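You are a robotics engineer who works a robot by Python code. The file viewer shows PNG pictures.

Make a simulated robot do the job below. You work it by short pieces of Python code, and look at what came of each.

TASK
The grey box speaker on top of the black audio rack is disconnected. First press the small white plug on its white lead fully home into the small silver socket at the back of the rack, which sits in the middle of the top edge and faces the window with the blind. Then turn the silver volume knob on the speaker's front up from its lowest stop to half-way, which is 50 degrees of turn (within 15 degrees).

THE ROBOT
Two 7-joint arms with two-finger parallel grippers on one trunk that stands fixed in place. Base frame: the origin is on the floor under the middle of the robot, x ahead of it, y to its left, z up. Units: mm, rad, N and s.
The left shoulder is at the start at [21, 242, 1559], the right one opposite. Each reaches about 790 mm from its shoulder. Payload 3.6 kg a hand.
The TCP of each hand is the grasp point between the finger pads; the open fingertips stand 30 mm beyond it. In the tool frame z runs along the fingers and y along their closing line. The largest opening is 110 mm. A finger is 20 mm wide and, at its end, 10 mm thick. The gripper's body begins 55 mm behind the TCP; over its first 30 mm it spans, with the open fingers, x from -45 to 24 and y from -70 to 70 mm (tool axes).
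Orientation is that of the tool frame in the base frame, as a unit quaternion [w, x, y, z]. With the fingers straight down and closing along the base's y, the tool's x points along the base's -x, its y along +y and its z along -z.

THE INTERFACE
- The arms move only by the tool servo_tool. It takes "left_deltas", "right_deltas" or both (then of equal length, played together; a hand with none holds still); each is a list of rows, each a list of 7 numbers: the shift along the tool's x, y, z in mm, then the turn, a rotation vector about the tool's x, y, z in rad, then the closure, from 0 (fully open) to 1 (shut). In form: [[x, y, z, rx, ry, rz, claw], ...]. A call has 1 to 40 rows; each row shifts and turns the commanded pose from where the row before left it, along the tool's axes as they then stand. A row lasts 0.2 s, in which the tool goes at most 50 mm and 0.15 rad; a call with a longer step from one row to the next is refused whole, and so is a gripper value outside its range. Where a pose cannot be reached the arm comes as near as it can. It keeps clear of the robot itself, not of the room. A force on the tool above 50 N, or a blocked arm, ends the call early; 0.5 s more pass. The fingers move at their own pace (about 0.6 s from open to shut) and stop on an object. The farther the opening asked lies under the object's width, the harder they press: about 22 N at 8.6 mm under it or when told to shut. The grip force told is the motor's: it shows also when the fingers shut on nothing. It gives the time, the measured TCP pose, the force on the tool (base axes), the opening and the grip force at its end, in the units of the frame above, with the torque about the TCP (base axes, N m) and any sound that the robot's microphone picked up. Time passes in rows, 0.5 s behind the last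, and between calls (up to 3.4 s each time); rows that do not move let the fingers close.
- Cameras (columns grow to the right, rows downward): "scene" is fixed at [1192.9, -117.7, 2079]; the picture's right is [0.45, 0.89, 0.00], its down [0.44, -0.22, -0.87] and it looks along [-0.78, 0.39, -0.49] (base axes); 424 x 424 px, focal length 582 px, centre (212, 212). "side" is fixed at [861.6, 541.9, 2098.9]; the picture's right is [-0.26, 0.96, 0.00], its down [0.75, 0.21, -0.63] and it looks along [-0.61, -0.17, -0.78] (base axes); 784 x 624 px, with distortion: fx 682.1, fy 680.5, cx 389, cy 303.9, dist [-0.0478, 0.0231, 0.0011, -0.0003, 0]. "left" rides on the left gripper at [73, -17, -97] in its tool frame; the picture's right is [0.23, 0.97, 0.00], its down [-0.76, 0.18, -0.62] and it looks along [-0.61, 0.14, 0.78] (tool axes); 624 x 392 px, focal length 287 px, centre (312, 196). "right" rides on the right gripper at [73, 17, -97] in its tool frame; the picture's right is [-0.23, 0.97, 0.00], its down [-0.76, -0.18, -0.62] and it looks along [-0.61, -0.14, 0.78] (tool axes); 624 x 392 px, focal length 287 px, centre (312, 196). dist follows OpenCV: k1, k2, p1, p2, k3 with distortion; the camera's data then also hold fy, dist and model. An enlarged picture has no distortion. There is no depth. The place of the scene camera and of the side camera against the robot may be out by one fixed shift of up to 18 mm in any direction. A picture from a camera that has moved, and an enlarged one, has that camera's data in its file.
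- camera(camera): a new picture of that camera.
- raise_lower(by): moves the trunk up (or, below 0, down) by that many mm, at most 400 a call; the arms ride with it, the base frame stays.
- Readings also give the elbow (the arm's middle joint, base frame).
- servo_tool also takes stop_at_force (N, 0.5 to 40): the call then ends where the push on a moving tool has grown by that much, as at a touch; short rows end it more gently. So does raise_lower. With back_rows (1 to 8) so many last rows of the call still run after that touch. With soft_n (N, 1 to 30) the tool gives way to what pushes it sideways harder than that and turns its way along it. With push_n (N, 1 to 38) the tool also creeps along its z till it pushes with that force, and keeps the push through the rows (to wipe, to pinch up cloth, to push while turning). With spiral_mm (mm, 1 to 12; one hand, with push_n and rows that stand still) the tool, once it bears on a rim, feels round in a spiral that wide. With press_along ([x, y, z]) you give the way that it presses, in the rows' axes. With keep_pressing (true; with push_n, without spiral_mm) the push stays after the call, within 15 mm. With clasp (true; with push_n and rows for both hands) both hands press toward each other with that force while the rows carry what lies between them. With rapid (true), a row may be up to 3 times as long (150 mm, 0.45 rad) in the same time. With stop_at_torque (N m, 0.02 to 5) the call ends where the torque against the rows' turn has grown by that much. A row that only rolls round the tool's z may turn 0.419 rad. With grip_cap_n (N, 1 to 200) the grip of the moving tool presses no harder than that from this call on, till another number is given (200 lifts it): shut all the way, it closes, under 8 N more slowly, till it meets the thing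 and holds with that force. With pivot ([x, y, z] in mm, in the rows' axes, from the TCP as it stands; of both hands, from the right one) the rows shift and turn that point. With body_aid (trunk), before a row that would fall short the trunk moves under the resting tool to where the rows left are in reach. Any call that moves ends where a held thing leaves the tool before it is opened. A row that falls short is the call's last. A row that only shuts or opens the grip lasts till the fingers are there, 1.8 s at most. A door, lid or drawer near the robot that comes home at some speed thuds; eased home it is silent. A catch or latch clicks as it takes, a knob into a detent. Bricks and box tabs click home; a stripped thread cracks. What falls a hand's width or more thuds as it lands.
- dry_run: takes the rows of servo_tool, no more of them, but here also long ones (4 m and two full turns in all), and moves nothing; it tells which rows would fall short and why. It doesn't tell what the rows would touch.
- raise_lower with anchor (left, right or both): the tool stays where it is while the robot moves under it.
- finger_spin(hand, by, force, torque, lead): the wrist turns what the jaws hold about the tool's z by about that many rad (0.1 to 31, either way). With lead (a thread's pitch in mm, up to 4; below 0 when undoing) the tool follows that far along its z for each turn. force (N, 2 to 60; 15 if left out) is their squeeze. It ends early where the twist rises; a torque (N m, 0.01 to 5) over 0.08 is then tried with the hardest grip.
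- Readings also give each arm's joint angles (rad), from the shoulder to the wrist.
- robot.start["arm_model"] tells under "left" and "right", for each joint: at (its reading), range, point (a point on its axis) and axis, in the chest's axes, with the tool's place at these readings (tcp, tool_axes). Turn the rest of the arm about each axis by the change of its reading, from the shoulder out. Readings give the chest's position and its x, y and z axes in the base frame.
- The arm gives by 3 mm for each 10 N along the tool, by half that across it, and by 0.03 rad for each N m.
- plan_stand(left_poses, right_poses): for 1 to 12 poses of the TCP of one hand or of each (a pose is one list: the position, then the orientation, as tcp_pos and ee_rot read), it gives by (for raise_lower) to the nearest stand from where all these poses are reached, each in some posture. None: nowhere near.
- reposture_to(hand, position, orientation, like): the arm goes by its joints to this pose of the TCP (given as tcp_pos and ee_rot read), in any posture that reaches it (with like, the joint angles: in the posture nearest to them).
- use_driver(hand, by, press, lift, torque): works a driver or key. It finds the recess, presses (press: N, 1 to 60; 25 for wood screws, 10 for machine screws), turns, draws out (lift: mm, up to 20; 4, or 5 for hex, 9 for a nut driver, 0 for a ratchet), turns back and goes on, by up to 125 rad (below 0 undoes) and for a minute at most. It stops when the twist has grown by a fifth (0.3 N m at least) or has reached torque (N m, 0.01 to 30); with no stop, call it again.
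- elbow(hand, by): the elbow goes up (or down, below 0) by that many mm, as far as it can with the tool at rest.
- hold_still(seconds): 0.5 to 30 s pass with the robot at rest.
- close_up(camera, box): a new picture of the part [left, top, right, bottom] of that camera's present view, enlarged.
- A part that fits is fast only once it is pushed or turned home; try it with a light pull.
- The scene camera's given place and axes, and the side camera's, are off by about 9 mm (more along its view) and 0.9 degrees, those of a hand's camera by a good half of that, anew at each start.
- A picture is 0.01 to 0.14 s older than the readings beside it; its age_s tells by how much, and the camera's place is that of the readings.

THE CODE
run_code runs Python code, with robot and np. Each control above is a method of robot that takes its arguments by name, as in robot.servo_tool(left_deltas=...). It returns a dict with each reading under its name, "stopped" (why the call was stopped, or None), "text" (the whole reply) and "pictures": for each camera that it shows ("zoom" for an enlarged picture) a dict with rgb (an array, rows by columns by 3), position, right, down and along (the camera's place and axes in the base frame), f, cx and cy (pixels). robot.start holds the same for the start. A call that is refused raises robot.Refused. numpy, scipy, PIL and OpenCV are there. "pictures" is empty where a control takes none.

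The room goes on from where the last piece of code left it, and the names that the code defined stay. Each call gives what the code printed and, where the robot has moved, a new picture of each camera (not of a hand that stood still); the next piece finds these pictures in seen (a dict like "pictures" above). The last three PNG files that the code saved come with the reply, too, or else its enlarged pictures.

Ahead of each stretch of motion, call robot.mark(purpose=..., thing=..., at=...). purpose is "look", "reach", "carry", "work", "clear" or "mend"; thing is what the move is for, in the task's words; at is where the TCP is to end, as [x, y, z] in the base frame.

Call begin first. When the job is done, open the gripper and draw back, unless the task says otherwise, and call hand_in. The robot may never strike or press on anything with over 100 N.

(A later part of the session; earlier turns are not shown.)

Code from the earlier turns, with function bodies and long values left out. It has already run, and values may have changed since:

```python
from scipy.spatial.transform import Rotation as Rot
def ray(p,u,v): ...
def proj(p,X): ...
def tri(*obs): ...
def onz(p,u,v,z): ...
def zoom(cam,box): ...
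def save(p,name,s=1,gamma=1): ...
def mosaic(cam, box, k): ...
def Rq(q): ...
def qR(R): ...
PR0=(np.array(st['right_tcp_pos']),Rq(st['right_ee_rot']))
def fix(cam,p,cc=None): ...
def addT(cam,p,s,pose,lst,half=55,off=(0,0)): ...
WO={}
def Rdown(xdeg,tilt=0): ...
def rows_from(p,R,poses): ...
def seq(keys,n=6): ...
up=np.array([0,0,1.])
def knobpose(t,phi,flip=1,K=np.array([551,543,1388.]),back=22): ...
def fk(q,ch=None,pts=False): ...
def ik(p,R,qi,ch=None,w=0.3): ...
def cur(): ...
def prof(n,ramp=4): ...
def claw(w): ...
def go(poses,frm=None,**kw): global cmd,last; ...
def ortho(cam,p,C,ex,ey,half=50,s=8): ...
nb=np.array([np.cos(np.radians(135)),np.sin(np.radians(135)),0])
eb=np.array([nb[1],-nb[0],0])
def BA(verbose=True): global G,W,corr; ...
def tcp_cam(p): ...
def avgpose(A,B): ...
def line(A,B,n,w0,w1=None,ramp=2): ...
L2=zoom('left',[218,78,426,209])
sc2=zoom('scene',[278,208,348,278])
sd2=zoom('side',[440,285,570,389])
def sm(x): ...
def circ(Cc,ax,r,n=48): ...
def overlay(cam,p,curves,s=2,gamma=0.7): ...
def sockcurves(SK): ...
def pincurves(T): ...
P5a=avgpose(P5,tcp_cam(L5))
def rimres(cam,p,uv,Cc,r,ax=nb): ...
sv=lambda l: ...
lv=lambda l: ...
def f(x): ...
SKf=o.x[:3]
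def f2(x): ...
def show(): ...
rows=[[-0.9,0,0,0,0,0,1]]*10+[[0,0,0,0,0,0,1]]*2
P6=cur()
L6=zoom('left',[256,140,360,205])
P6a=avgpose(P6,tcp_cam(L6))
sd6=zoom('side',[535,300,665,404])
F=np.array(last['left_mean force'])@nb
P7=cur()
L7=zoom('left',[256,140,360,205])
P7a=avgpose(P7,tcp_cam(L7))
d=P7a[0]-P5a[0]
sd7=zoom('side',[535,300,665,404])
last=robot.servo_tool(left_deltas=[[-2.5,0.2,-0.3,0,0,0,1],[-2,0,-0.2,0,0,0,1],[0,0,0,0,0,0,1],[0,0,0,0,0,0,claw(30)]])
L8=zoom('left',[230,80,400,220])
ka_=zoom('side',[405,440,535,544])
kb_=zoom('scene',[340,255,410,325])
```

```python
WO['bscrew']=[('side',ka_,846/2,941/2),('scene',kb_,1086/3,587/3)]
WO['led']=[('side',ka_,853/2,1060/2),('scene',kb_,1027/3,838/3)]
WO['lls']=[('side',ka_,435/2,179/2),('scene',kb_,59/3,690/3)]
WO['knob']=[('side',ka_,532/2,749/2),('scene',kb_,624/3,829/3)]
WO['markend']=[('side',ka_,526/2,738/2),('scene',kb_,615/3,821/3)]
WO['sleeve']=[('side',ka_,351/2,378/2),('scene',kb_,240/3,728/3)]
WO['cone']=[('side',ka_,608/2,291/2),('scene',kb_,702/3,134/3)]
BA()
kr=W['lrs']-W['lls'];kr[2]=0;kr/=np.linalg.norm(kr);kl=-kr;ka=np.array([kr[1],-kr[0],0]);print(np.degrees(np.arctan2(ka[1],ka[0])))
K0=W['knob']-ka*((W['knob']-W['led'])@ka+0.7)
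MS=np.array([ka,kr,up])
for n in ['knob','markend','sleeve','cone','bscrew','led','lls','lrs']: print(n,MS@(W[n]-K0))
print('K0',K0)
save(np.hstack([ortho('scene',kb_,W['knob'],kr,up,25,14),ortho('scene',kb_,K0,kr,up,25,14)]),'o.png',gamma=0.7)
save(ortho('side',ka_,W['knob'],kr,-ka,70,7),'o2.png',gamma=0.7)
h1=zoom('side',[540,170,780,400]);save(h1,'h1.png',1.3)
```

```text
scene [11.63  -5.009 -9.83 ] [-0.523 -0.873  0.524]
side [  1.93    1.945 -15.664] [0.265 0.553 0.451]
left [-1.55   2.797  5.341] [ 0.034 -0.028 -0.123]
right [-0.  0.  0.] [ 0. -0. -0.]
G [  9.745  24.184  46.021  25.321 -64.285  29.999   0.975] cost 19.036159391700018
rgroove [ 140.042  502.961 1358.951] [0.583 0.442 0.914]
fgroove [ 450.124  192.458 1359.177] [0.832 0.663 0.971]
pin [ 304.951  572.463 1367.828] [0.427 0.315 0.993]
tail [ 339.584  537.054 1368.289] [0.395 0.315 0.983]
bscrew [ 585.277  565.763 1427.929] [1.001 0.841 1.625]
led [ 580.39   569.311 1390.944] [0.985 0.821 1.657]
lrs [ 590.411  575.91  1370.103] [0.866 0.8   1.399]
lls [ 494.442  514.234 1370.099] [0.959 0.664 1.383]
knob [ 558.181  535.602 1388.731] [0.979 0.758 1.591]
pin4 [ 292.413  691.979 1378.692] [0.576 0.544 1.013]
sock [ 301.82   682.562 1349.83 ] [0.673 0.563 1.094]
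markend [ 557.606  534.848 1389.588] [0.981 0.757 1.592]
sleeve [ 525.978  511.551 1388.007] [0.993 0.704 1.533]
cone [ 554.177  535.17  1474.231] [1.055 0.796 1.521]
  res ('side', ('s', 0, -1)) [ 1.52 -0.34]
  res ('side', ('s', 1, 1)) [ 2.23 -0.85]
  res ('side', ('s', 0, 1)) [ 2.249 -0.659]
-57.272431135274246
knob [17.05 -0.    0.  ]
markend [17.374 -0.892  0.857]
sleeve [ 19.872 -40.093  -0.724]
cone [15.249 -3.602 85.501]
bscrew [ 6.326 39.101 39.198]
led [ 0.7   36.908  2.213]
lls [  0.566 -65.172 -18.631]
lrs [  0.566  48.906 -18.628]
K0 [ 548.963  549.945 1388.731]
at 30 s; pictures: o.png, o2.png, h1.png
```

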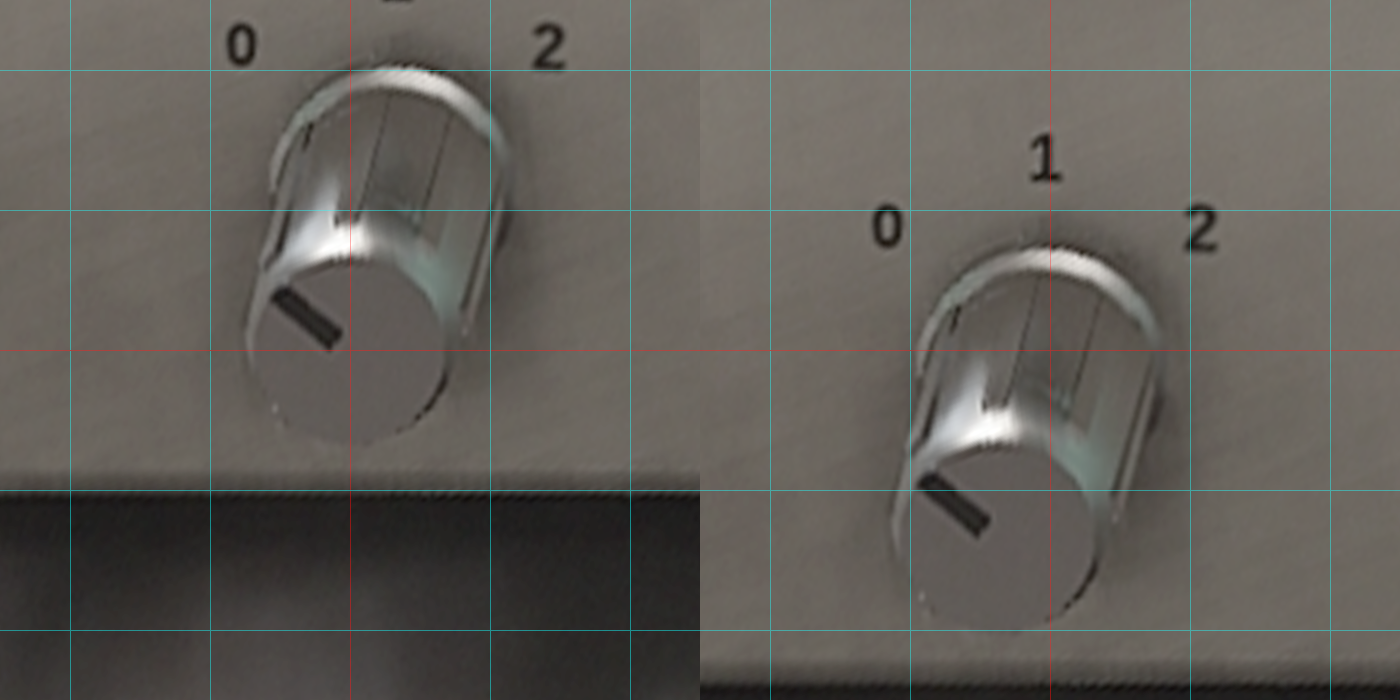

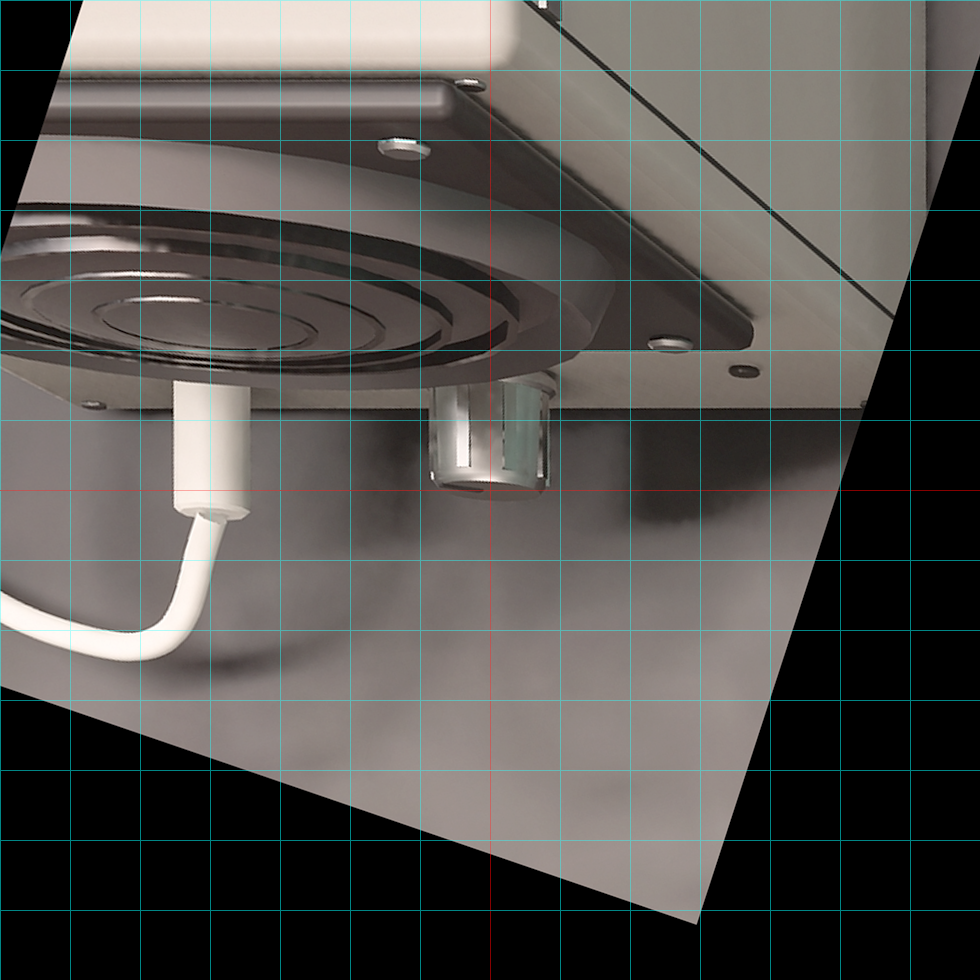

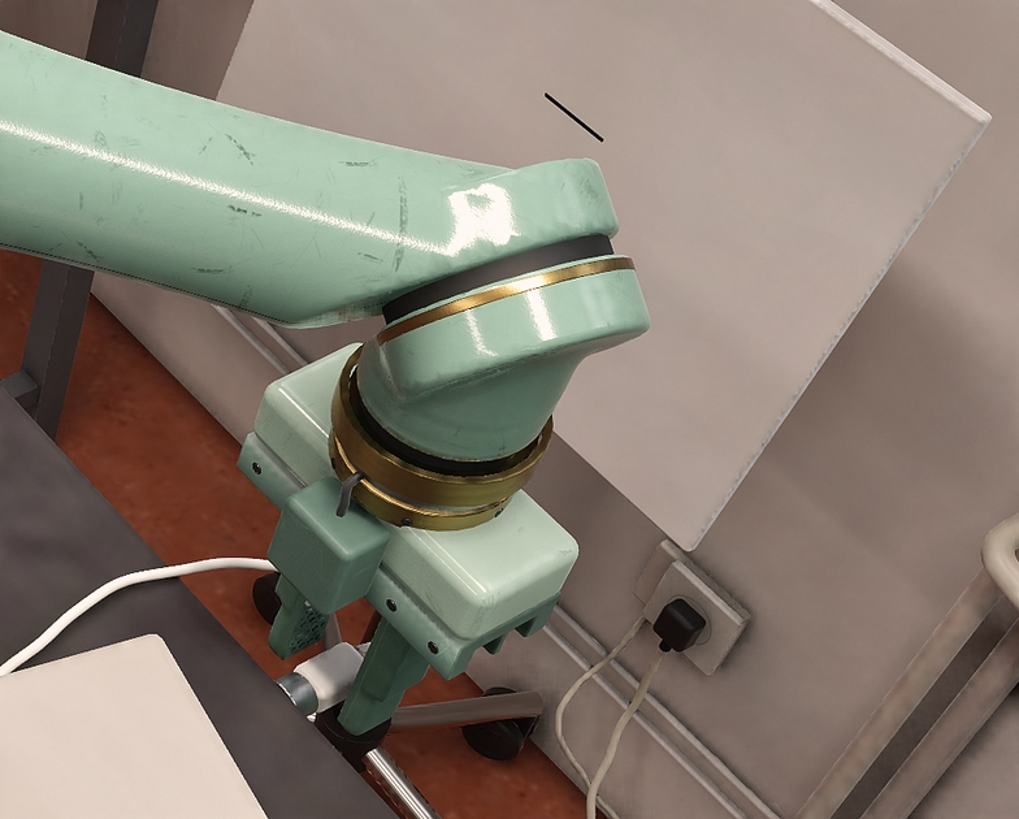

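```python
def boxpts(x,y,z,st=4):
    g=[np.linspace(a,b,max(2,int(abs(b-a)/st)+1)) for a,b in (x,y,z)]
    P=np.array(np.meshgrid(*g,indexing='ij')).reshape(3,-1).T
    m=np.zeros(len(P),bool)
    for i in range(3): m|=(P[:,i]==g[i][0])|(P[:,i]==g[i][-1])
    return P[m]
def handpts(w):
    h=w/2;F=[]
    for s in (1,-1):
        F+=[boxpts((-10,10),(s*h,s*(h+10)),(4,30),2.5),boxpts((-10,10),(s*h,s*(h+15)),(-45,4),3),boxpts((-13,13),(s*h,s*(h+16)),(-55,-45))]
    th=np.linspace(0,2*np.pi,24)
    Bd=[boxpts((-24,24),(-57,57),(-97,-55),8),boxpts((-45,-24),(-18,18),(-97,-55),8),boxpts((60,100),(-38,0),(-128,-84),10)]+[np.c_[r*np.cos(th),r*np.sin(th),z+0*th] for r,z in ((34,-100),(34,-130),(45,-160),(45,-200))]
    return np.vstack(F),np.vstack(Bd)
def sdbox(P,lo,hi):
    c=(np.array(lo)+hi)/2;q=np.abs(P-c)-(np.array(hi)-lo)/2
    return np.linalg.norm(np.maximum(q,0),axis=1)+np.minimum(q.max(1),0)
def sdcyl(P,r0,u0,rad,a1):
    q=np.c_[np.hypot(P[:,1]-r0,P[:,2]-u0)-rad,P[:,0]-a1]
    return np.linalg.norm(np.maximum(q,0),axis=1)+np.minimum(q.max(1),0)
HP={}
def clear(p,R,w=15.5):
    w=round(w)
    if w not in HP: HP[w]=handpts(w)
    out={}
    for nm,P in zip('fb',HP[w]):
        Q=((P@R.T+p)-K0)@MS.T
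        out[nm+'top']=Q[:,2].min()+28.5
        out[nm+'box']=min(sdbox(Q,[-115,-73,-28],[0,57,146]).min(),sdbox(Q,[0,-56,31],[5,48,139]).min())
        Q=Q[Q[:,0]>-1]
        out[nm+'drv']=sdcyl(Q,-3.6,85.5,51,14.5).min() if len(Q) else 99
        out[nm+'slv']=sdcyl(Q,-40,-0.7,5,20).min() if len(Q) else 99
    return out
def kp(t,ph,fl,a0=12,back=25): return knobpose(t,ph,fl,K0+a0*ka,back)
SH=np.array([20.5,241.8,1558.8])
for fl in (1,-1):
  for t in (35,45,55,65):
    for ph in (65,60,55,50,45,20,15,10,5):
        p,R=kp(t,ph,fl);cl=clear(p,R)
        print(fl,t,ph,'reach %.0f'%np.linalg.norm((p-190*R[:,2]-SH)[:2]),'dz %.0f'%(p-190*R[:,2]-SH)[2],' '.join(f'{k}:{v:.0f}' for k,v in cl.items() if v<15))
```

```text
1 35 65 reach 544 dz -118 ftop:8 fbox:2 fdrv:10 fslv:11 btop:-12
1 35 60 reach 548 dz -108 ftop:7 fbox:2 fdrv:10 fslv:9 btop:-8
1 35 55 reach 553 dz -99 ftop:7 fbox:2 fdrv:10 fslv:8 btop:-3
1 35 50 reach 559 dz -91 ftop:8 fbox:2 fdrv:10 fslv:6 btop:2
1 35 45 reach 566 dz -83 ftop:8 fbox:2 fdrv:10 fslv:6 btop:7
1 35 20 reach 608 dz -54 ftop:12 fbox:2 fdrv:14 fslv:12
1 35 15 reach 618 dz -51 ftop:13 fbox:2 fslv:14
1 35 10 reach 628 dz -49 ftop:14 fbox:2
1 35 5 reach 638 dz -47 fbox:2
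1 45 65 reach 510 dz -106 ftop:8 fbox:1 fdrv:7 fslv:6 btop:-6
1 45 60 reach 516 dz -94 ftop:8 fbox:1 fdrv:6 fslv:5 btop:-1
1 45 55 reach 523 dz -83 ftop:8 fbox:1 fdrv:6 fslv:4 btop:5
1 45 50 reach 530 dz -72 ftop:8 fbox:1 fdrv:6 fslv:3 btop:10
1 45 45 reach 538 dz -63 ftop:8 fbox:1 fdrv:6 fslv:3
1 45 20 reach 591 dz -27 ftop:12 fbox:1 fdrv:10 fslv:11 bbox:13
1 45 15 reach 603 dz -23 ftop:14 fbox:1 fdrv:11 fslv:13 bbox:13 bdrv:14
1 45 10 reach 615 dz -20 ftop:15 fbox:1 fdrv:12 bbox:14 bdrv:12
1 45 5 reach 628 dz -19 fbox:1 fdrv:13 bbox:14 bdrv:12
1 55 65 reach 480 dz -96 ftop:8 fbox:1 fdrv:5 fslv:1 btop:-1
1 55 60 reach 486 dz -82 ftop:8 fbox:1 fdrv:4 fslv:1 btop:5
1 55 55 reach 494 dz -69 ftop:8 fbox:1 fdrv:3 fslv:-1 btop:12
1 55 50 reach 503 dz -57 ftop:8 fbox:1 fdrv:3 fslv:-1
1 55 45 reach 513 dz -46 ftop:9 fbox:1 fdrv:3 fslv:1
1 55 20 reach 574 dz -5 ftop:13 fbox:1 fdrv:6 fslv:11 bbox:-7 bdrv:4
1 55 15 reach 588 dz 0 ftop:14 fbox:1 fdrv:7 fslv:13 bbox:-7 bdrv:3
1 55 10 reach 603 dz 3 fbox:1 fdrv:7 bbox:-7 bdrv:1
1 55 5 reach 617 dz 5 fbox:1 fdrv:8 bbox:-3 bdrv:-1
1 65 65 reach 453 dz -88 ftop:8 fbox:1 fdrv:3 fslv:-3 btop:3 bdrv:10
1 65 60 reach 461 dz -73 ftop:9 fbox:1 fdrv:1 fslv:-3 btop:10 bdrv:10
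1 65 55 reach 470 dz -58 ftop:9 fbox:1 fdrv:-0 fslv:-4 bdrv:10
1 65 50 reach 480 dz -45 ftop:9 fbox:1 fdrv:-0 fslv:-1 bdrv:10
1 65 45 reach 491 dz -32 ftop:10 fbox:1 fdrv:-0 fslv:1 bdrv:10
1 65 20 reach 560 dz 13 ftop:14 fbox:1 fdrv:1 fslv:11 bbox:-17 bdrv:-1
1 65 15 reach 575 dz 18 fbox:1 fdrv:2 fslv:13 bbox:-17 bdrv:-6
1 65 10 reach 592 dz 22 fbox:1 fdrv:2 bbox:-16 bdrv:-10
1 65 5 reach 608 dz 24 fbox:1 fdrv:3 bbox:-14 bdrv:-11
-1 35 65 reach 544 dz -118 ftop:8 fbox:2 fdrv:10 fslv:11 btop:-12
-1 35 60 reach 548 dz -108 ftop:7 fbox:2 fdrv:10 fslv:9 btop:-8
-1 35 55 reach 553 dz -99 ftop:7 fbox:2 fdrv:10 fslv:8 btop:-3
-1 35 50 reach 559 dz -91 ftop:8 fbox:2 fdrv:10 fslv:6 btop:2
-1 35 45 reach 566 dz -83 ftop:8 fbox:2 fdrv:10 fslv:6 btop:7
-1 35 20 reach 608 dz -54 ftop:12 fbox:2 fdrv:14 fslv:12 btop:10
-1 35 15 reach 618 dz -51 ftop:13 fbox:2 fslv:14 btop:10
-1 35 10 reach 628 dz -49 ftop:14 fbox:2 btop:9
-1 35 5 reach 638 dz -47 fbox:2 btop:9
-1 45 65 reach 510 dz -106 ftop:8 fbox:1 fdrv:7 fslv:6 btop:-6
-1 45 60 reach 516 dz -94 ftop:8 fbox:1 fdrv:6 fslv:5 btop:-1
-1 45 55 reach 523 dz -83 ftop:8 fbox:1 fdrv:6 fslv:4 btop:5
-1 45 50 reach 530 dz -72 ftop:8 fbox:1 fdrv:6 fslv:3 btop:10
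-1 45 45 reach 538 dz -63 ftop:8 fbox:1 fdrv:6 fslv:3
-1 45 20 reach 591 dz -27 ftop:12 fbox:1 fdrv:10 fslv:11
-1 45 15 reach 603 dz -23 ftop:14 fbox:1 fdrv:11 fslv:13
-1 45 10 reach 615 dz -20 ftop:15 fbox:1 fdrv:12
-1 45 5 reach 628 dz -19 fbox:1 fdrv:13
-1 55 65 reach 480 dz -96 ftop:8 fbox:1 fdrv:5 fslv:1 btop:-1
-1 55 60 reach 486 dz -82 ftop:8 fbox:1 fdrv:4 fslv:1 btop:5
-1 55 55 reach 494 dz -69 ftop:8 fbox:1 fdrv:3 fslv:-1 btop:12 bdrv:14
-1 55 50 reach 503 dz -57 ftop:8 fbox:1 fdrv:3 fslv:-1 bdrv:8
-1 55 45 reach 513 dz -46 ftop:9 fbox:1 fdrv:3 fslv:1 bdrv:7
-1 55 20 reach 574 dz -5 ftop:13 fbox:1 fdrv:6 fslv:11 bdrv:7
-1 55 15 reach 588 dz 0 ftop:14 fbox:1 fdrv:7 fslv:13 bdrv:7
-1 55 10 reach 603 dz 3 fbox:1 fdrv:7 bdrv:7
-1 55 5 reach 617 dz 5 fbox:1 fdrv:8 bdrv:7
-1 65 65 reach 453 dz -88 ftop:8 fbox:1 fdrv:3 fslv:-3 btop:3 bbox:6 bdrv:10
-1 65 60 reach 461 dz -73 ftop:9 fbox:1 fdrv:1 fslv:-3 btop:10 bbox:5 bdrv:10
-1 65 55 reach 470 dz -58 ftop:9 fbox:1 fdrv:-0 fslv:-4 bbox:5 bdrv:10
-1 65 50 reach 480 dz -45 ftop:9 fbox:1 fdrv:-0 fslv:-1 bbox:3 bdrv:3
-1 65 45 reach 491 dz -32 ftop:10 fbox:1 fdrv:-0 fslv:1 bbox:0 bdrv:-2
-1 65 20 reach 560 dz 13 ftop:14 fbox:1 fdrv:1 fslv:11 bbox:0 bdrv:-9
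-1 65 15 reach 575 dz 18 fbox:1 fdrv:2 fslv:13 bbox:0 bdrv:-9
-1 65 10 reach 592 dz 22 fbox:1 fdrv:2 bbox:0 bdrv:-9
-1 65 5 reach 608 dz 24 fbox:1 fdrv:3 bbox:0 bdrv:-9
at 30 s; pictures: none, as the robot has not moved
```

```python
from scipy.interpolate import BSpline
def boxlines(pose,x,y,z,col):
    out=[]
    for i in (0,1):
        for j in (0,1):
            out+=[([pose[0]+pose[1]@[x[k],y[i],z[j]] for k in (0,1)],col),([pose[0]+pose[1]@[x[i],y[k],z[j]] for k in (0,1)],col),([pose[0]+pose[1]@[x[i],y[j],z[k]] for k in (0,1)],col)]
    return out
P2=tcp_cam(L2)
bl=boxlines(P2,(60,100),(-38,0),(-128,-84),'red')+boxlines(P2,(-24,24),(-57,57),(-97,-55),'yellow')+boxlines(P2,(-10,10),(13.2,23.2),(4,30),'red')
i1=overlay('side',sd2,bl,1.346,1);i2=overlay('scene',sc2,bl,2,1);h=min(len(i1),len(i2));save(np.hstack([i1[:h],i2[:h]]),'m.png')
A=avgpose(cur(),tcp_cam(L8))
T=45;PH0=50
pg,Rg=kp(T,PH0,1,13.5,25);pre=pg-30*Rg[:,2]
S2W=lambda v:K0+MS.T@np.array(v,float)
def bsp(ctrl,n,ramp=4):
    ctrl=np.array(ctrl);k=min(3,len(ctrl)-1);t=np.r_[np.zeros(k),np.linspace(0,1,len(ctrl)-k+1),np.ones(k)]
    P=BSpline(t,ctrl,k)(np.linspace(0,1,2000));s=np.r_[0,np.cumsum(np.linalg.norm(np.diff(P,axis=0),axis=1))];ss=prof(n,ramp)
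    return np.array([np.interp(ss*s[-1],s,P[:,i]) for i in range(3)]).T,ss
PP,ss_=bsp([A[0],A[0]+[0,0,45],A[0]+[0,0,85],S2W([-120,-180,75]),S2W([50,-165,80]),pre-65*Rg[:,2],pre],28,6)
rv=Rot.from_matrix(Rg@A[1].T).as_rotvec();print(np.degrees(np.linalg.norm(rv)))
path=[(p,Rot.from_rotvec(rv*sm((s-0.15)/0.8)).as_matrix()@A[1],claw(30-6*sm((s-0.2)/0.3))) for p,s in zip(PP,ss_)]
q=np.array(last['left_joint angles'])
for p,R,_ in path:
    q,e=ik(p,R,q);print(MS@(p-K0),' '.join(f'{k}:{v:.0f}' for k,v in clear(p,R,28).items() if v<35),q,fk(q,pts=True)[2][3].round())
ext=[(pg,Rg,0.8)]+[(*kp(T,ph,1,13.5,25),1) for ph in (40,30,27,24,22,20,18,16,14)]
print(robot.dry_run(left_deltas=rows_from(*A,path+ext))['text'])
for p,R,_ in ext:
    q,e=ik(p,R,q);print(np.linalg.norm(p-190*R[:,2]-SH).round(),q,round(e,1),' '.join(f'{k}:{v:.0f}' for k,v in clear(p,R,24).items() if v<15))
```

```text
63.58856899211564
[-259.219 -139.884   -5.838] ftop:-7 [1.812 0.462 1.747 1.214 0.765 1.66  0.227] [ 280.  406. 1617.]
[-259.189 -139.892    3.431] ftop:2 [1.83  0.46  1.733 1.212 0.744 1.676 0.223] [ 279.  406. 1622.]
[-258.935 -139.965   16.747] ftop:15 [1.857 0.456 1.713 1.208 0.714 1.7   0.219] [ 278.  405. 1630.]
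[-257.593 -140.352   33.382] ftop:32 [1.89  0.448 1.69  1.205 0.676 1.731 0.213] [ 276.  403. 1639.]
[-251.784 -142.026   51.509]  [1.926 0.425 1.666 1.217 0.637 1.76  0.206] [ 277.  397. 1650.]
[-236.417 -146.454   64.331]  [1.95  0.368 1.653 1.275 0.618 1.772 0.199] [ 282.  381. 1660.]
[-216.64  -152.025   70.015]  [1.955 0.288 1.644 1.364 0.633 1.755 0.197] [ 291.  358. 1665.]
[-196.126 -157.288   72.753]  [1.947 0.201 1.634 1.461 0.671 1.723 0.202] [ 300.  332. 1667.]
[-175.328 -161.942   74.182]  [1.928 0.107 1.619 1.557 0.724 1.684 0.214] [ 309.  304. 1664.]
[-154.344 -165.859   74.953]  [1.901 0.009 1.6   1.649 0.785 1.642 0.235] [ 316.  274. 1658.]
[-133.21  -168.933   75.412]  [ 1.864 -0.092  1.575  1.734  0.851  1.599  0.267] [ 320.  242. 1649.]
[-111.957 -171.04    75.788]  [ 1.819 -0.194  1.545  1.807  0.916  1.555  0.313] [ 322.  210. 1635.]
[ -90.625 -172.049   76.191]  [ 1.765 -0.295  1.508  1.866  0.976  1.509  0.376] [ 321.  179. 1619.]
[ -69.27  -171.814   76.537]  [ 1.704 -0.392  1.464  1.909  1.026  1.461  0.459] [ 317.  149. 1601.]
[ -47.978 -170.146   76.712]  [ 1.368 -0.401  1.103  1.933  1.09   1.763  0.411] [ 314.  144. 1511.]
[ -26.887 -166.799   76.594]  [ 1.194 -0.401  0.907  1.936  1.113  1.862  0.477] [ 302.  141. 1466.]
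[  -6.218 -161.467   76.042]  [ 1.08  -0.401  0.77   1.917  1.126  1.884  0.583] [ 290.  138. 1438.]
[  13.674 -153.805   74.9  ]  [ 1.003 -0.401  0.672  1.876  1.132  1.864  0.71 ] [ 280.  136. 1419.]
[  32.265 -143.499   73.002]  [ 0.952 -0.394  0.599  1.814  1.131  1.832  0.841] [ 274.  137. 1407.]
[  48.89  -130.425   70.192]  [ 0.918 -0.371  0.538  1.733  1.127  1.807  0.965] [ 270.  142. 1398.]
[  62.818 -114.772   66.209]  [ 0.903 -0.337  0.492  1.636  1.125  1.788  1.082] [ 271.  152. 1393.]
[ 72.881 -96.825  60.678] fdrv:35 [ 0.904 -0.293  0.459  1.529  1.129  1.772  1.19 ] [ 274.  164. 1392.]
[ 77.274 -77.879  53.474] fdrv:34 [ 0.914 -0.244  0.438  1.422  1.145  1.754  1.285] [ 278.  178. 1392.]
[ 75.29  -60.639  45.35 ] fdrv:32 [ 0.925 -0.196  0.43   1.333  1.172  1.732  1.358] [ 282.  193. 1394.]
[ 69.017 -47.258  37.665] ftop:30 fdrv:26 fslv:24 [ 0.934 -0.156  0.431  1.271  1.203  1.709  1.406] [ 285.  205. 1395.]
[ 61.681 -38.062  31.449] ftop:23 fbox:28 fdrv:19 fslv:13 btop:30 [ 0.938 -0.126  0.436  1.234  1.231  1.688  1.434] [ 286.  215. 1396.]
[ 55.686 -32.442  27.169] ftop:19 fbox:22 fdrv:13 fslv:7 btop:26 [ 0.939 -0.107  0.44   1.214  1.251  1.673  1.45 ] [ 287.  221. 1395.]
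[ 52.391 -29.792  24.999] ftop:17 fbox:19 fdrv:10 fslv:4 btop:24 [ 0.938 -0.097  0.442  1.205  1.262  1.665  1.458] [ 287.  224. 1395.]
every row is in reach
536.0 [ 0.937 -0.037  0.457  1.145  1.323  1.611  1.507] 0.0 ftop:5 fbox:3 fdrv:7 fslv:4 btop:10
551.0 [ 1.038 -0.024  0.513  1.028  1.264  1.718  1.345] 0.0 ftop:6 fbox:3 fdrv:7 fslv:1
570.0 [1.149 0.016 0.556 0.854 1.194 1.835 1.218] 0.0 ftop:8 fbox:3 fdrv:8 fslv:4
576.0 [1.186 0.034 0.566 0.786 1.173 1.871 1.189] 0.0 ftop:9 fbox:3 fdrv:9 fslv:5
583.0 [1.227 0.056 0.574 0.705 1.153 1.907 1.167] 0.0 ftop:10 fbox:3 fdrv:10 fslv:7
587.0 [1.257 0.074 0.577 0.642 1.142 1.93  1.158] 0.0 ftop:10 fbox:3 fdrv:10 fslv:8 bbox:15
592.0 [1.291 0.095 0.579 0.567 1.132 1.952 1.155] 0.0 ftop:11 fbox:3 fdrv:11 fslv:8 bbox:15
597.0 [1.334 0.122 0.579 0.472 1.126 1.971 1.166] 0.0 ftop:12 fbox:3 fdrv:12 fslv:9 bbox:15
601.0 [1.402 0.166 0.576 0.312 1.125 1.979 1.214] 0.0 ftop:12 fbox:3 fdrv:12 fslv:10 bbox:15
606.0 [1.451 0.203 0.516 0.195 1.183 1.988 1.242] 2.7 ftop:13 fbox:3 fdrv:13 fslv:11 bbox:15
at 30 s; pictures: scene, side, m.png
```

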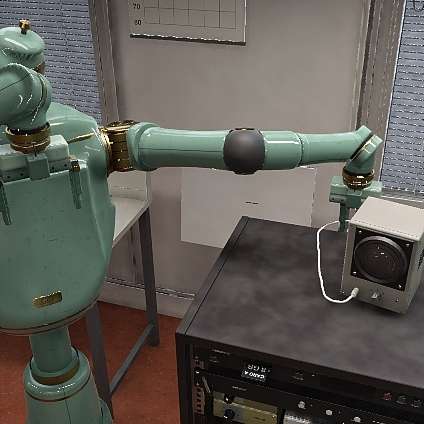

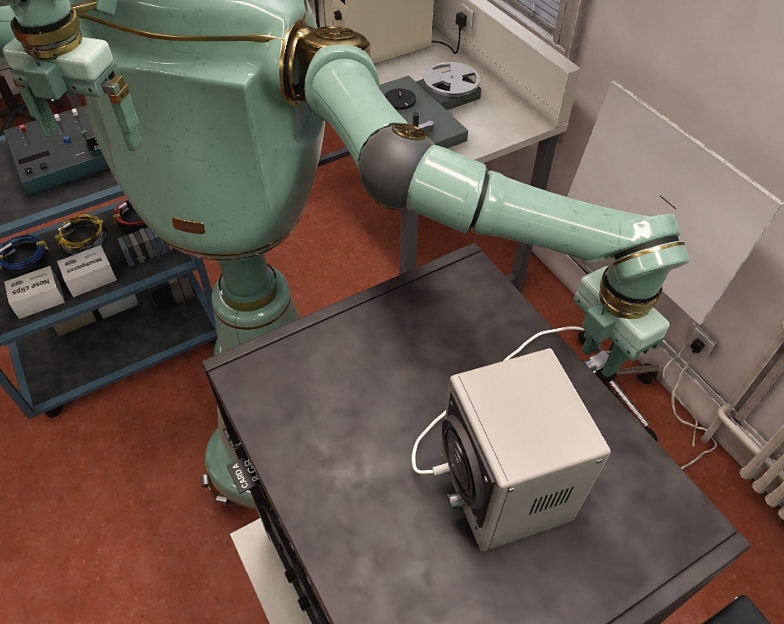

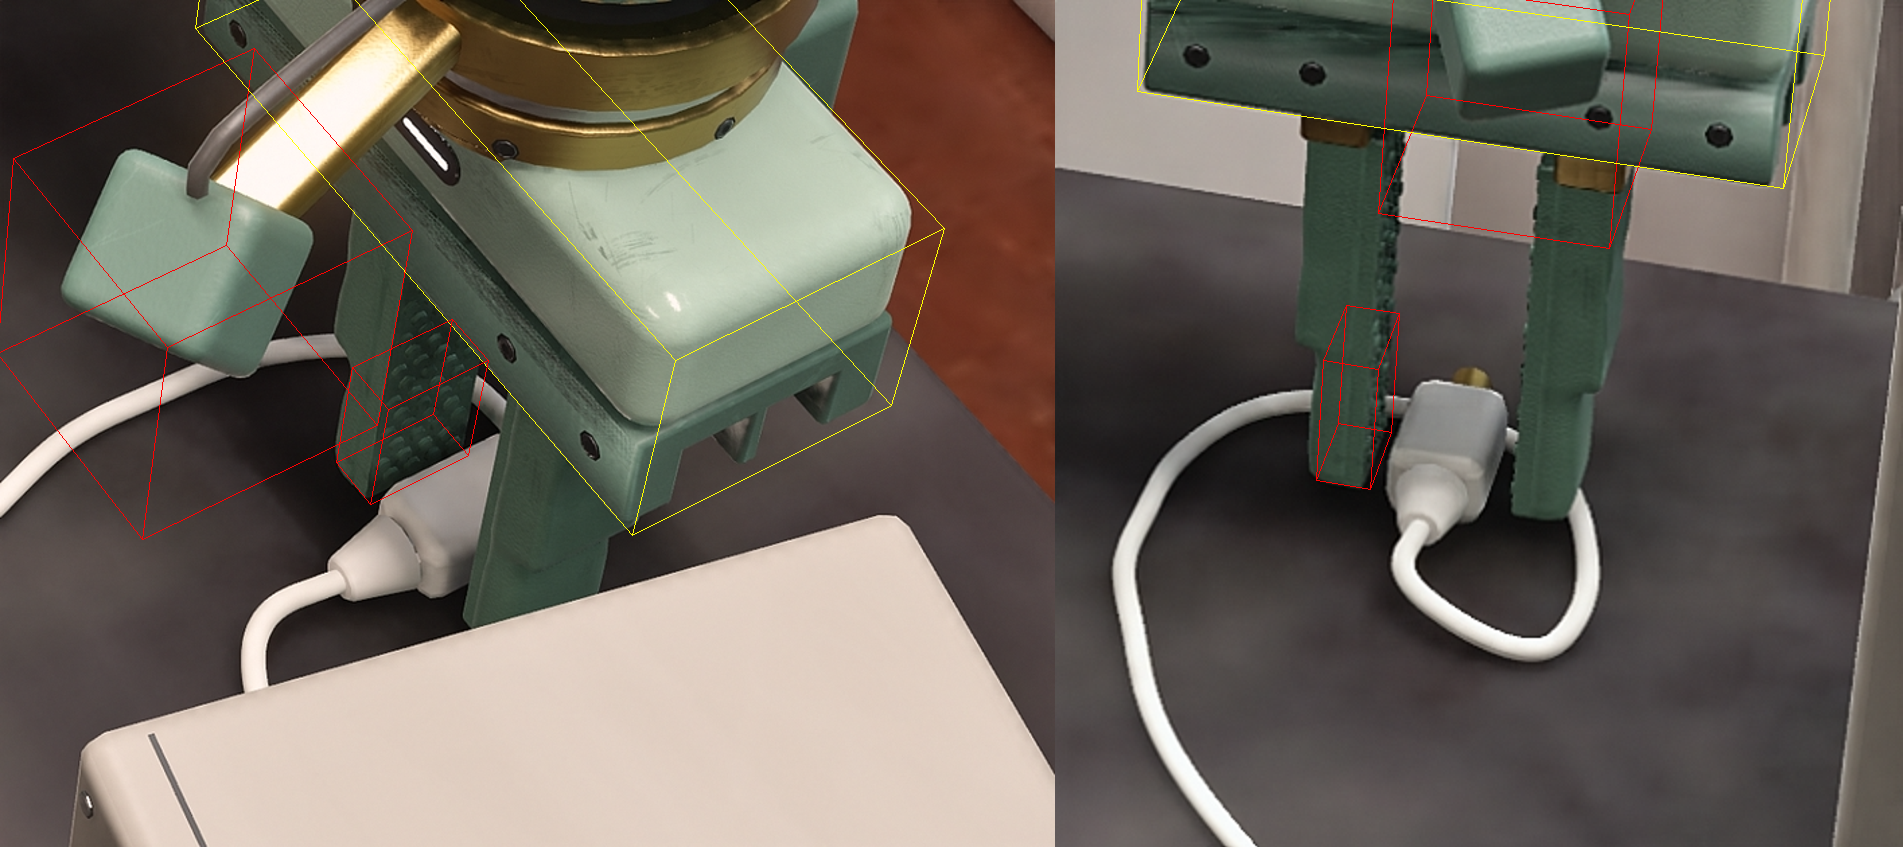

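```python
for t in (50,53,56,59):
    for ph in (64,61,58,55,50,40,30,16,13,10):
        p,R=kp(t,ph,-1,18,23);cl=clear(p,R,22 if ph>54 else 16)
        print(t,ph,'reach %.0f'%np.linalg.norm((p-190*R[:,2]-SH)),' '.join(f'{k}:{v:.1f}' for k,v in cl.items() if v<12))
T=54;PH0=59
pg,Rg=kp(T,PH0,-1,18,23)
pre=pg-14*Rg[:,2]+22*ka+[0,0,8]
def mkpath(pre,Rg,n=36):
    PP,ss_=bsp([A[0],A[0]+[0,0,45],A[0]+[0,0,95],S2W([-130,-215,100]),S2W([50,-175,100]),pre+45*ka+[0,0,40]+25*kl,pre],n,6)
    # tilt and yaw apart: yaw goes clockwise
    z0=A[1][:,2];z1_=Rg[:,2];ax=np.cross(z0,z1_);tv=ax/np.linalg.norm(ax)*np.arccos(z0@z1_)
    Ry=A[1].T@Rot.from_rotvec(-tv).as_matrix()@Rg;yaw=np.arctan2(Ry[1,0],Ry[0,0])%(2*np.pi);print('yaw',np.degrees(yaw),'tilt',np.degrees(np.linalg.norm(tv)))
    yy=np.r_[np.zeros(5),prof(n-7,3),1,1]
    return [(p,Rot.from_rotvec(tv*sm((s-0.4)/0.58)).as_matrix()@A[1]@Rot.from_rotvec([0,0,yaw*y]).as_matrix(),claw(30-7*sm((s-0.2)/0.1))) for p,s,y in zip(PP,ss_,yy)]
path=mkpath(pre,Rg,40)
rows=np.array(rows_from(*A,path));print(np.linalg.norm(rows[:,:3],axis=1).max(),np.linalg.norm(rows[:,3:6],axis=1).max())
q=np.array(last['left_joint angles'])
ext=[(pg,Rg,0.8)]+[(*kp(T,ph,-1,18,23),1) for ph in (50,40,30,20,15,12)]
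for i,(p,R,_) in enumerate(path+ext):
    q,e=ik(p,R,q)
    if i%2 or i>38: print(MS@(p-K0),' '.join(f'{k}:{v:.0f}' for k,v in clear(p,R,23).items() if v<35),q,fk(q,pts=True)[2][3].round())
print(robot.dry_run(left_deltas=rows_from(*A,path[1::2]+ext))['text'])
```

```text
50 64 reach 508 ftop:4.5 fbox:5.8 fdrv:8.3 fslv:8.2 btop:-3.3
50 61 reach 511 ftop:4.4 fbox:5.8 fdrv:8.2 fslv:7.6 btop:0.1
50 58 reach 513 ftop:4.4 fbox:5.8 fdrv:8.2 fslv:7.0 btop:3.6
50 55 reach 516 ftop:4.5 fbox:5.8 fdrv:8.1 fslv:6.1 btop:7.2
50 50 reach 523 ftop:7.1 fbox:5.8 fdrv:8.8 fslv:5.2
50 40 reach 540 ftop:7.9 fbox:5.8 fdrv:9.1 fslv:4.8
50 30 reach 561 ftop:9.3 fbox:5.8 fdrv:10.2 fslv:7.5
50 16 reach 595 fbox:5.8
50 13 reach 603 fbox:5.8
50 10 reach 610 fbox:5.8
53 64 reach 499 ftop:4.5 fbox:5.8 fdrv:7.2 fslv:6.9 btop:-1.8
53 61 reach 501 ftop:4.5 fbox:5.8 fdrv:7.1 fslv:6.2 btop:1.8
53 58 reach 504 ftop:4.5 fbox:5.8 fdrv:7.1 fslv:5.7 btop:5.5
53 55 reach 508 ftop:4.6 fbox:5.8 fdrv:7.0 fslv:5.0 btop:9.3
53 50 reach 515 ftop:7.2 fbox:5.8 fdrv:7.7 fslv:4.0
53 40 reach 532 ftop:8.0 fbox:5.8 fdrv:8.0 fslv:4.3
53 30 reach 554 ftop:9.4 fbox:5.8 fdrv:9.3 fslv:7.3
53 16 reach 590 fbox:5.8
53 13 reach 598 fbox:5.8
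53 10 reach 607 fbox:5.8
56 64 reach 490 ftop:4.6 fbox:5.8 fdrv:6.1 fslv:5.7 btop:-0.3
56 61 reach 492 ftop:4.6 fbox:5.8 fdrv:6.0 fslv:5.0 btop:3.5
56 58 reach 495 ftop:4.7 fbox:5.8 fdrv:5.9 fslv:4.4 btop:7.3
56 55 reach 499 ftop:4.8 fbox:5.8 fdrv:5.9 fslv:3.9 btop:11.2
56 50 reach 506 ftop:7.4 fbox:5.8 fdrv:6.7 fslv:2.9 bdrv:10.8
56 40 reach 525 ftop:8.2 fbox:5.8 fdrv:7.0 fslv:3.8 bdrv:9.8
56 30 reach 548 ftop:9.6 fbox:5.8 fdrv:8.3 fslv:7.2 bdrv:9.8
56 16 reach 586 fbox:5.8 fdrv:10.9 bdrv:9.8
56 13 reach 594 fbox:5.8 fdrv:11.4 bdrv:9.8
56 10 reach 603 fbox:5.8 fdrv:11.9 bdrv:9.8
59 64 reach 481 ftop:4.7 fbox:5.8 fdrv:5.1 fslv:4.2 btop:1.2
59 61 reach 484 ftop:4.7 fbox:5.8 fdrv:4.9 fslv:3.8 btop:5.1
59 58 reach 487 ftop:4.8 fbox:5.8 fdrv:4.8 fslv:3.1 btop:9.0
59 55 reach 491 ftop:4.9 fbox:5.8 fdrv:4.8 fslv:2.5
59 50 reach 499 ftop:7.5 fbox:5.8 fdrv:5.7 fslv:2.1 bdrv:6.8
59 40 reach 518 ftop:8.4 fbox:5.8 fdrv:6.1 fslv:3.3 bdrv:5.1
59 30 reach 542 ftop:9.8 fbox:5.8 fdrv:7.1 fslv:7.2 bdrv:5.1
59 16 reach 582 fbox:5.8 fdrv:9.6 bdrv:5.1
59 13 reach 591 fbox:5.8 fdrv:10.2 bdrv:5.1
59 10 reach 600 fbox:5.8 fdrv:10.5 bdrv:5.1
yaw 171.3457446433594 tilt 65.35438002057676
15.485242985132237 0.12658311360451718
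[-259.21  -139.889   -0.425] ftop:-2 [1.823 0.461 1.738 1.213 0.753 1.669 0.225] [ 280.  406. 1620.]
[-258.812 -140.121   21.333] ftop:20 [1.866 0.454 1.707 1.207 0.704 1.709 0.217] [ 277.  405. 1632.]
[-254.889 -142.401   49.937]  [1.931 0.434 1.674 1.212 0.634 1.75  0.174] [ 275.  399. 1651.]
[-238.678 -151.825   73.792]  [2.012 0.366 1.675 1.288 0.565 1.737 0.025] [ 276.  380. 1675.]
[-213.693 -165.752   85.365]  [ 2.078  0.271  1.703  1.41   0.528  1.682 -0.143] [ 278.  353. 1697.]
[-186.185 -178.573   91.427]  [ 2.134  0.177  1.742  1.523  0.506  1.622 -0.295] [ 279.  325. 1715.]
[-157.142 -188.683   94.967]  [ 2.182  0.089  1.79   1.614  0.49   1.567 -0.431] [ 277.  298. 1730.]
[-126.946 -195.126   97.117]  [ 2.224  0.009  1.846  1.68   0.477  1.522 -0.551] [ 273.  273. 1741.]
[ -96.093 -197.127   98.427]  [ 2.256 -0.071  1.904  1.731  0.482  1.467 -0.658] [ 269.  247. 1749.]
[ -65.245 -194.668   98.894]  [ 2.272 -0.172  1.956  1.787  0.533  1.368 -0.751] [ 266.  215. 1751.]
[ -35.06  -187.868   98.33 ]  [ 2.27  -0.286  2.001  1.836  0.61   1.237 -0.829] [ 263.  179. 1746.]
[  -6.247 -176.727   96.541]  [ 2.25  -0.401  2.042  1.864  0.689  1.083 -0.886] [ 260.  144. 1735.]
[  20.36  -161.264   93.349]  [ 2.368 -0.401  2.291  1.863  0.517  0.747 -0.672] [ 241.  140. 1756.]
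[  43.847 -141.692   88.634]  [ 2.379 -0.401  2.442  1.827  0.197  0.543 -0.385] [ 240.  137. 1756.]
[  63.447 -118.673   82.091]  [ 2.324 -0.401  2.522  1.756 -0.26   0.476 -0.042] [ 251.  135. 1742.]
[ 77.945 -92.983  72.882]  [ 2.223 -0.401  2.534  1.654 -0.618  0.51   0.144] [ 268.  135. 1717.]
[ 84.467 -65.895  59.735]  [ 2.09  -0.399  2.478  1.534 -0.762  0.553  0.115] [ 287.  137. 1684.]
[ 79.459 -42.787  43.314]  [ 1.983 -0.363  2.431  1.434 -0.845  0.575  0.022] [ 303.  148. 1658.]
[ 68.413 -30.03   29.717] ftop:24 fdrv:28 fslv:25 btop:25 [ 1.93  -0.323  2.412  1.388 -0.888  0.565 -0.033] [ 311.  161. 1644.]
[ 61.748 -25.658  23.417] ftop:18 fbox:31 fdrv:22 fslv:22 btop:19 [ 1.91  -0.306  2.4    1.375 -0.892  0.55  -0.018] [ 314.  166. 1639.]
[ 31.519 -15.95    9.584] ftop:4 fbox:6 fdrv:7 fslv:5 btop:5 bbox:25 bdrv:22 [ 1.861 -0.262  2.349  1.377 -0.903  0.465  0.051] [ 320.  181. 1626.]
[ 31.519 -14.254  11.961] ftop:5 fbox:6 fdrv:7 fslv:3 btop:16 bbox:22 bdrv:14 [ 1.958 -0.143  2.508  1.306 -0.887  0.597 -0.272] [ 317.  214. 1654.]
[ 31.519 -11.961  14.254] ftop:6 fbox:6 fdrv:7 fslv:1 btop:29 bbox:22 bdrv:13 [ 1.982 -0.06   2.566  1.187 -0.728  0.754 -0.683] [ 316.  239. 1661.]
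[31.519 -9.304 16.114] ftop:8 fbox:6 fdrv:8 fslv:4 bbox:22 bdrv:13 [ 1.952  0.001  2.566  1.017 -0.588  0.968 -1.061] [ 319.  258. 1652.]
[31.519 -6.364 17.485] ftop:10 fbox:6 fdrv:11 fslv:9 bbox:22 bdrv:13 [ 1.877  0.08   2.566  0.768 -0.556  1.266 -1.388] [ 323.  282. 1628.]
[31.519 -4.816 17.973] ftop:12 fbox:6 fdrv:12 fslv:11 bbox:22 bdrv:13 [ 1.807  0.135  2.566  0.575 -0.578  1.469 -1.558] [ 324.  299. 1606.]
[31.519 -3.869 18.201] ftop:13 fbox:6 fdrv:12 fslv:13 bbox:22 bdrv:13 [ 1.727  0.187  2.556  0.376 -0.607  1.651 -1.691] [ 324.  315. 1581.]
every row is in reach
at 30 s; pictures: scene, side
```

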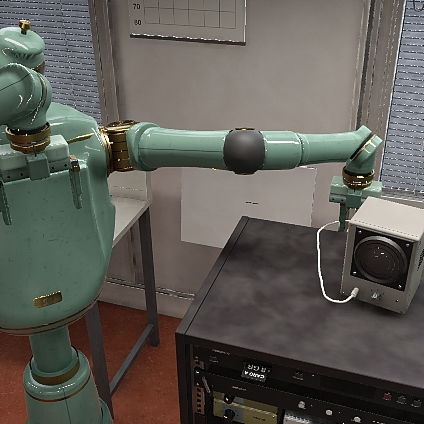

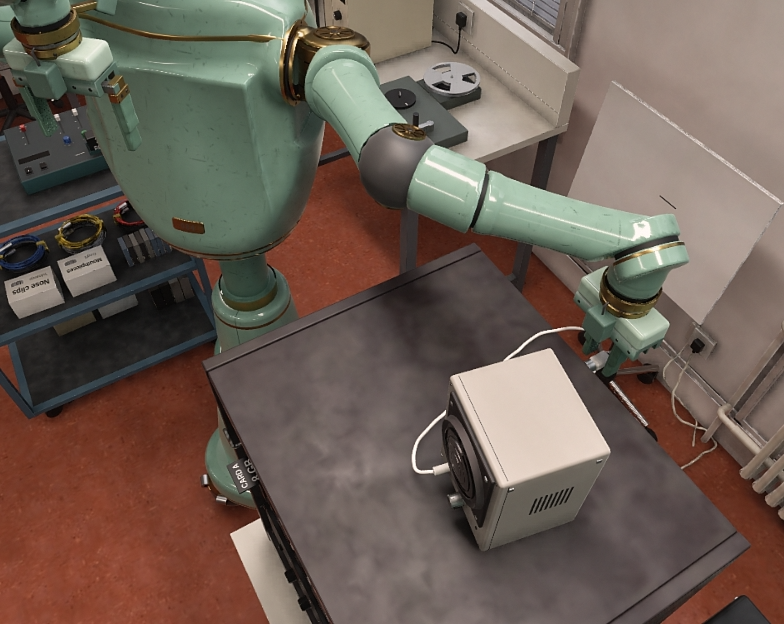

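```python
RF,RB=handpts(110);RP=np.vstack([RF[::10],RB,boxpts((-15,15),(-70,70),(-72,-45),6)])@PR0[1].T+PR0[0]
def segd(P,a_,b_):
    t=np.clip((P-a_)@(b_-a_)/((b_-a_)@(b_-a_)),0,1);return np.linalg.norm(P-a_-t[:,None]*(b_-a_),axis=1).min()
T=56;PH0=60
pg,Rg=kp(T,PH0,-1,18,23)
pre=pg-8*Rg[:,2]+22*ka+[0,0,9]
def mkpath(pre,Rg,n,t0,c3,c4,c5,y0=5,y1=2):
    PP,ss_=bsp([A[0],A[0]+[0,0,45],A[0]+[0,0,100],S2W(c3),S2W(c4),pre+MS.T@np.array(c5,float),pre],n,8)
    z0=A[1][:,2];z1_=Rg[:,2];ax=np.cross(z0,z1_);tv=ax/np.linalg.norm(ax)*np.arccos(z0@z1_)
    Ry=A[1].T@Rot.from_rotvec(-tv).as_matrix()@Rg;yaw=np.arctan2(Ry[1,0],Ry[0,0])%(2*np.pi)
    yy=np.r_[np.zeros(y0),prof(n-y0-y1,3),np.ones(y1)];tt=np.r_[np.zeros(t0),prof(n-t0,4)]
    return [(p,Rot.from_rotvec(tv*t_).as_matrix()@A[1]@Rot.from_rotvec([0,0,yaw*y]).as_matrix(),claw(30-8*sm((s-0.2)/0.1))) for p,s,y,t_ in zip(PP,ss_,yy,tt)]
def evalp(path,v=False):
    q=np.array(last['left_joint angles']);m1=m2=m3=999;qs=[]
    for i,(p,R,_) in enumerate(path):
        q,e=ik(p,R,q);J=fk(q,pts=True)[2];qs.append(q)
        d1=min(segd(RP,J[1],J[3]),segd(RP,J[3],J[5]))-50;m1=min(m1,d1)
        cl=clear(p,R,23)
        if 5<i<36: m2=min(m2,min(cl.values()))
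        d3=sdbox((np.linspace(J[3],J[5],20)-K0)@MS.T,[-115,-73,-28],[14,57,146]).min()-50;m3=min(m3,d3)
        if v and (i%2 or i>38): print(i,MS@(p-K0),round(d1),round(d3),' '.join(f'{k}:{v:.0f}' for k,v in cl.items() if v<40),q,J[3].round())
    rows=np.array(rows_from(*A,path[:40]));qs=np.array(qs)
    print('right hand %.0f, room %.0f, forearm %.0f'%(m1,m2,m3),'q2min',qs[:,1].min().round(2),'q3max',qs[:,2].max().round(2),'rot',np.linalg.norm(rows[:,3:6],axis=1).max().round(3),'dq',np.abs(np.diff(qs[:40],axis=0)).max().round(2))
for t0 in (16,21,25):
    for y1 in (2,8):
        print(t0,y1,end=' ');evalp(mkpath(pre,Rg,40,t0,[-130,-195,110],[50,-150,110],[40,-5,50],5,y1))
```

```text
16 2 right hand 15, room 23, forearm 95 q2min -0.4 q3max 2.28 rot 0.111 dq 0.14
16 8 right hand 15, room 23, forearm 95 q2min -0.4 q3max 2.28 rot 0.131 dq 0.16
21 2 right hand 17, room 24, forearm 95 q2min -0.4 q3max 2.15 rot 0.12 dq 0.19
21 8 right hand 18, room 25, forearm 95 q2min -0.4 q3max 2.31 rot 0.139 dq 0.22
25 2 right hand 20, room 20, forearm 95 q2min -0.4 q3max 2.21 rot 0.134 dq 0.26
25 8 right hand 20, room 17, forearm 95 q2min -0.4 q3max 2.37 rot 0.149 dq 0.29
at 30 s; pictures: none, as the robot has not moved
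```

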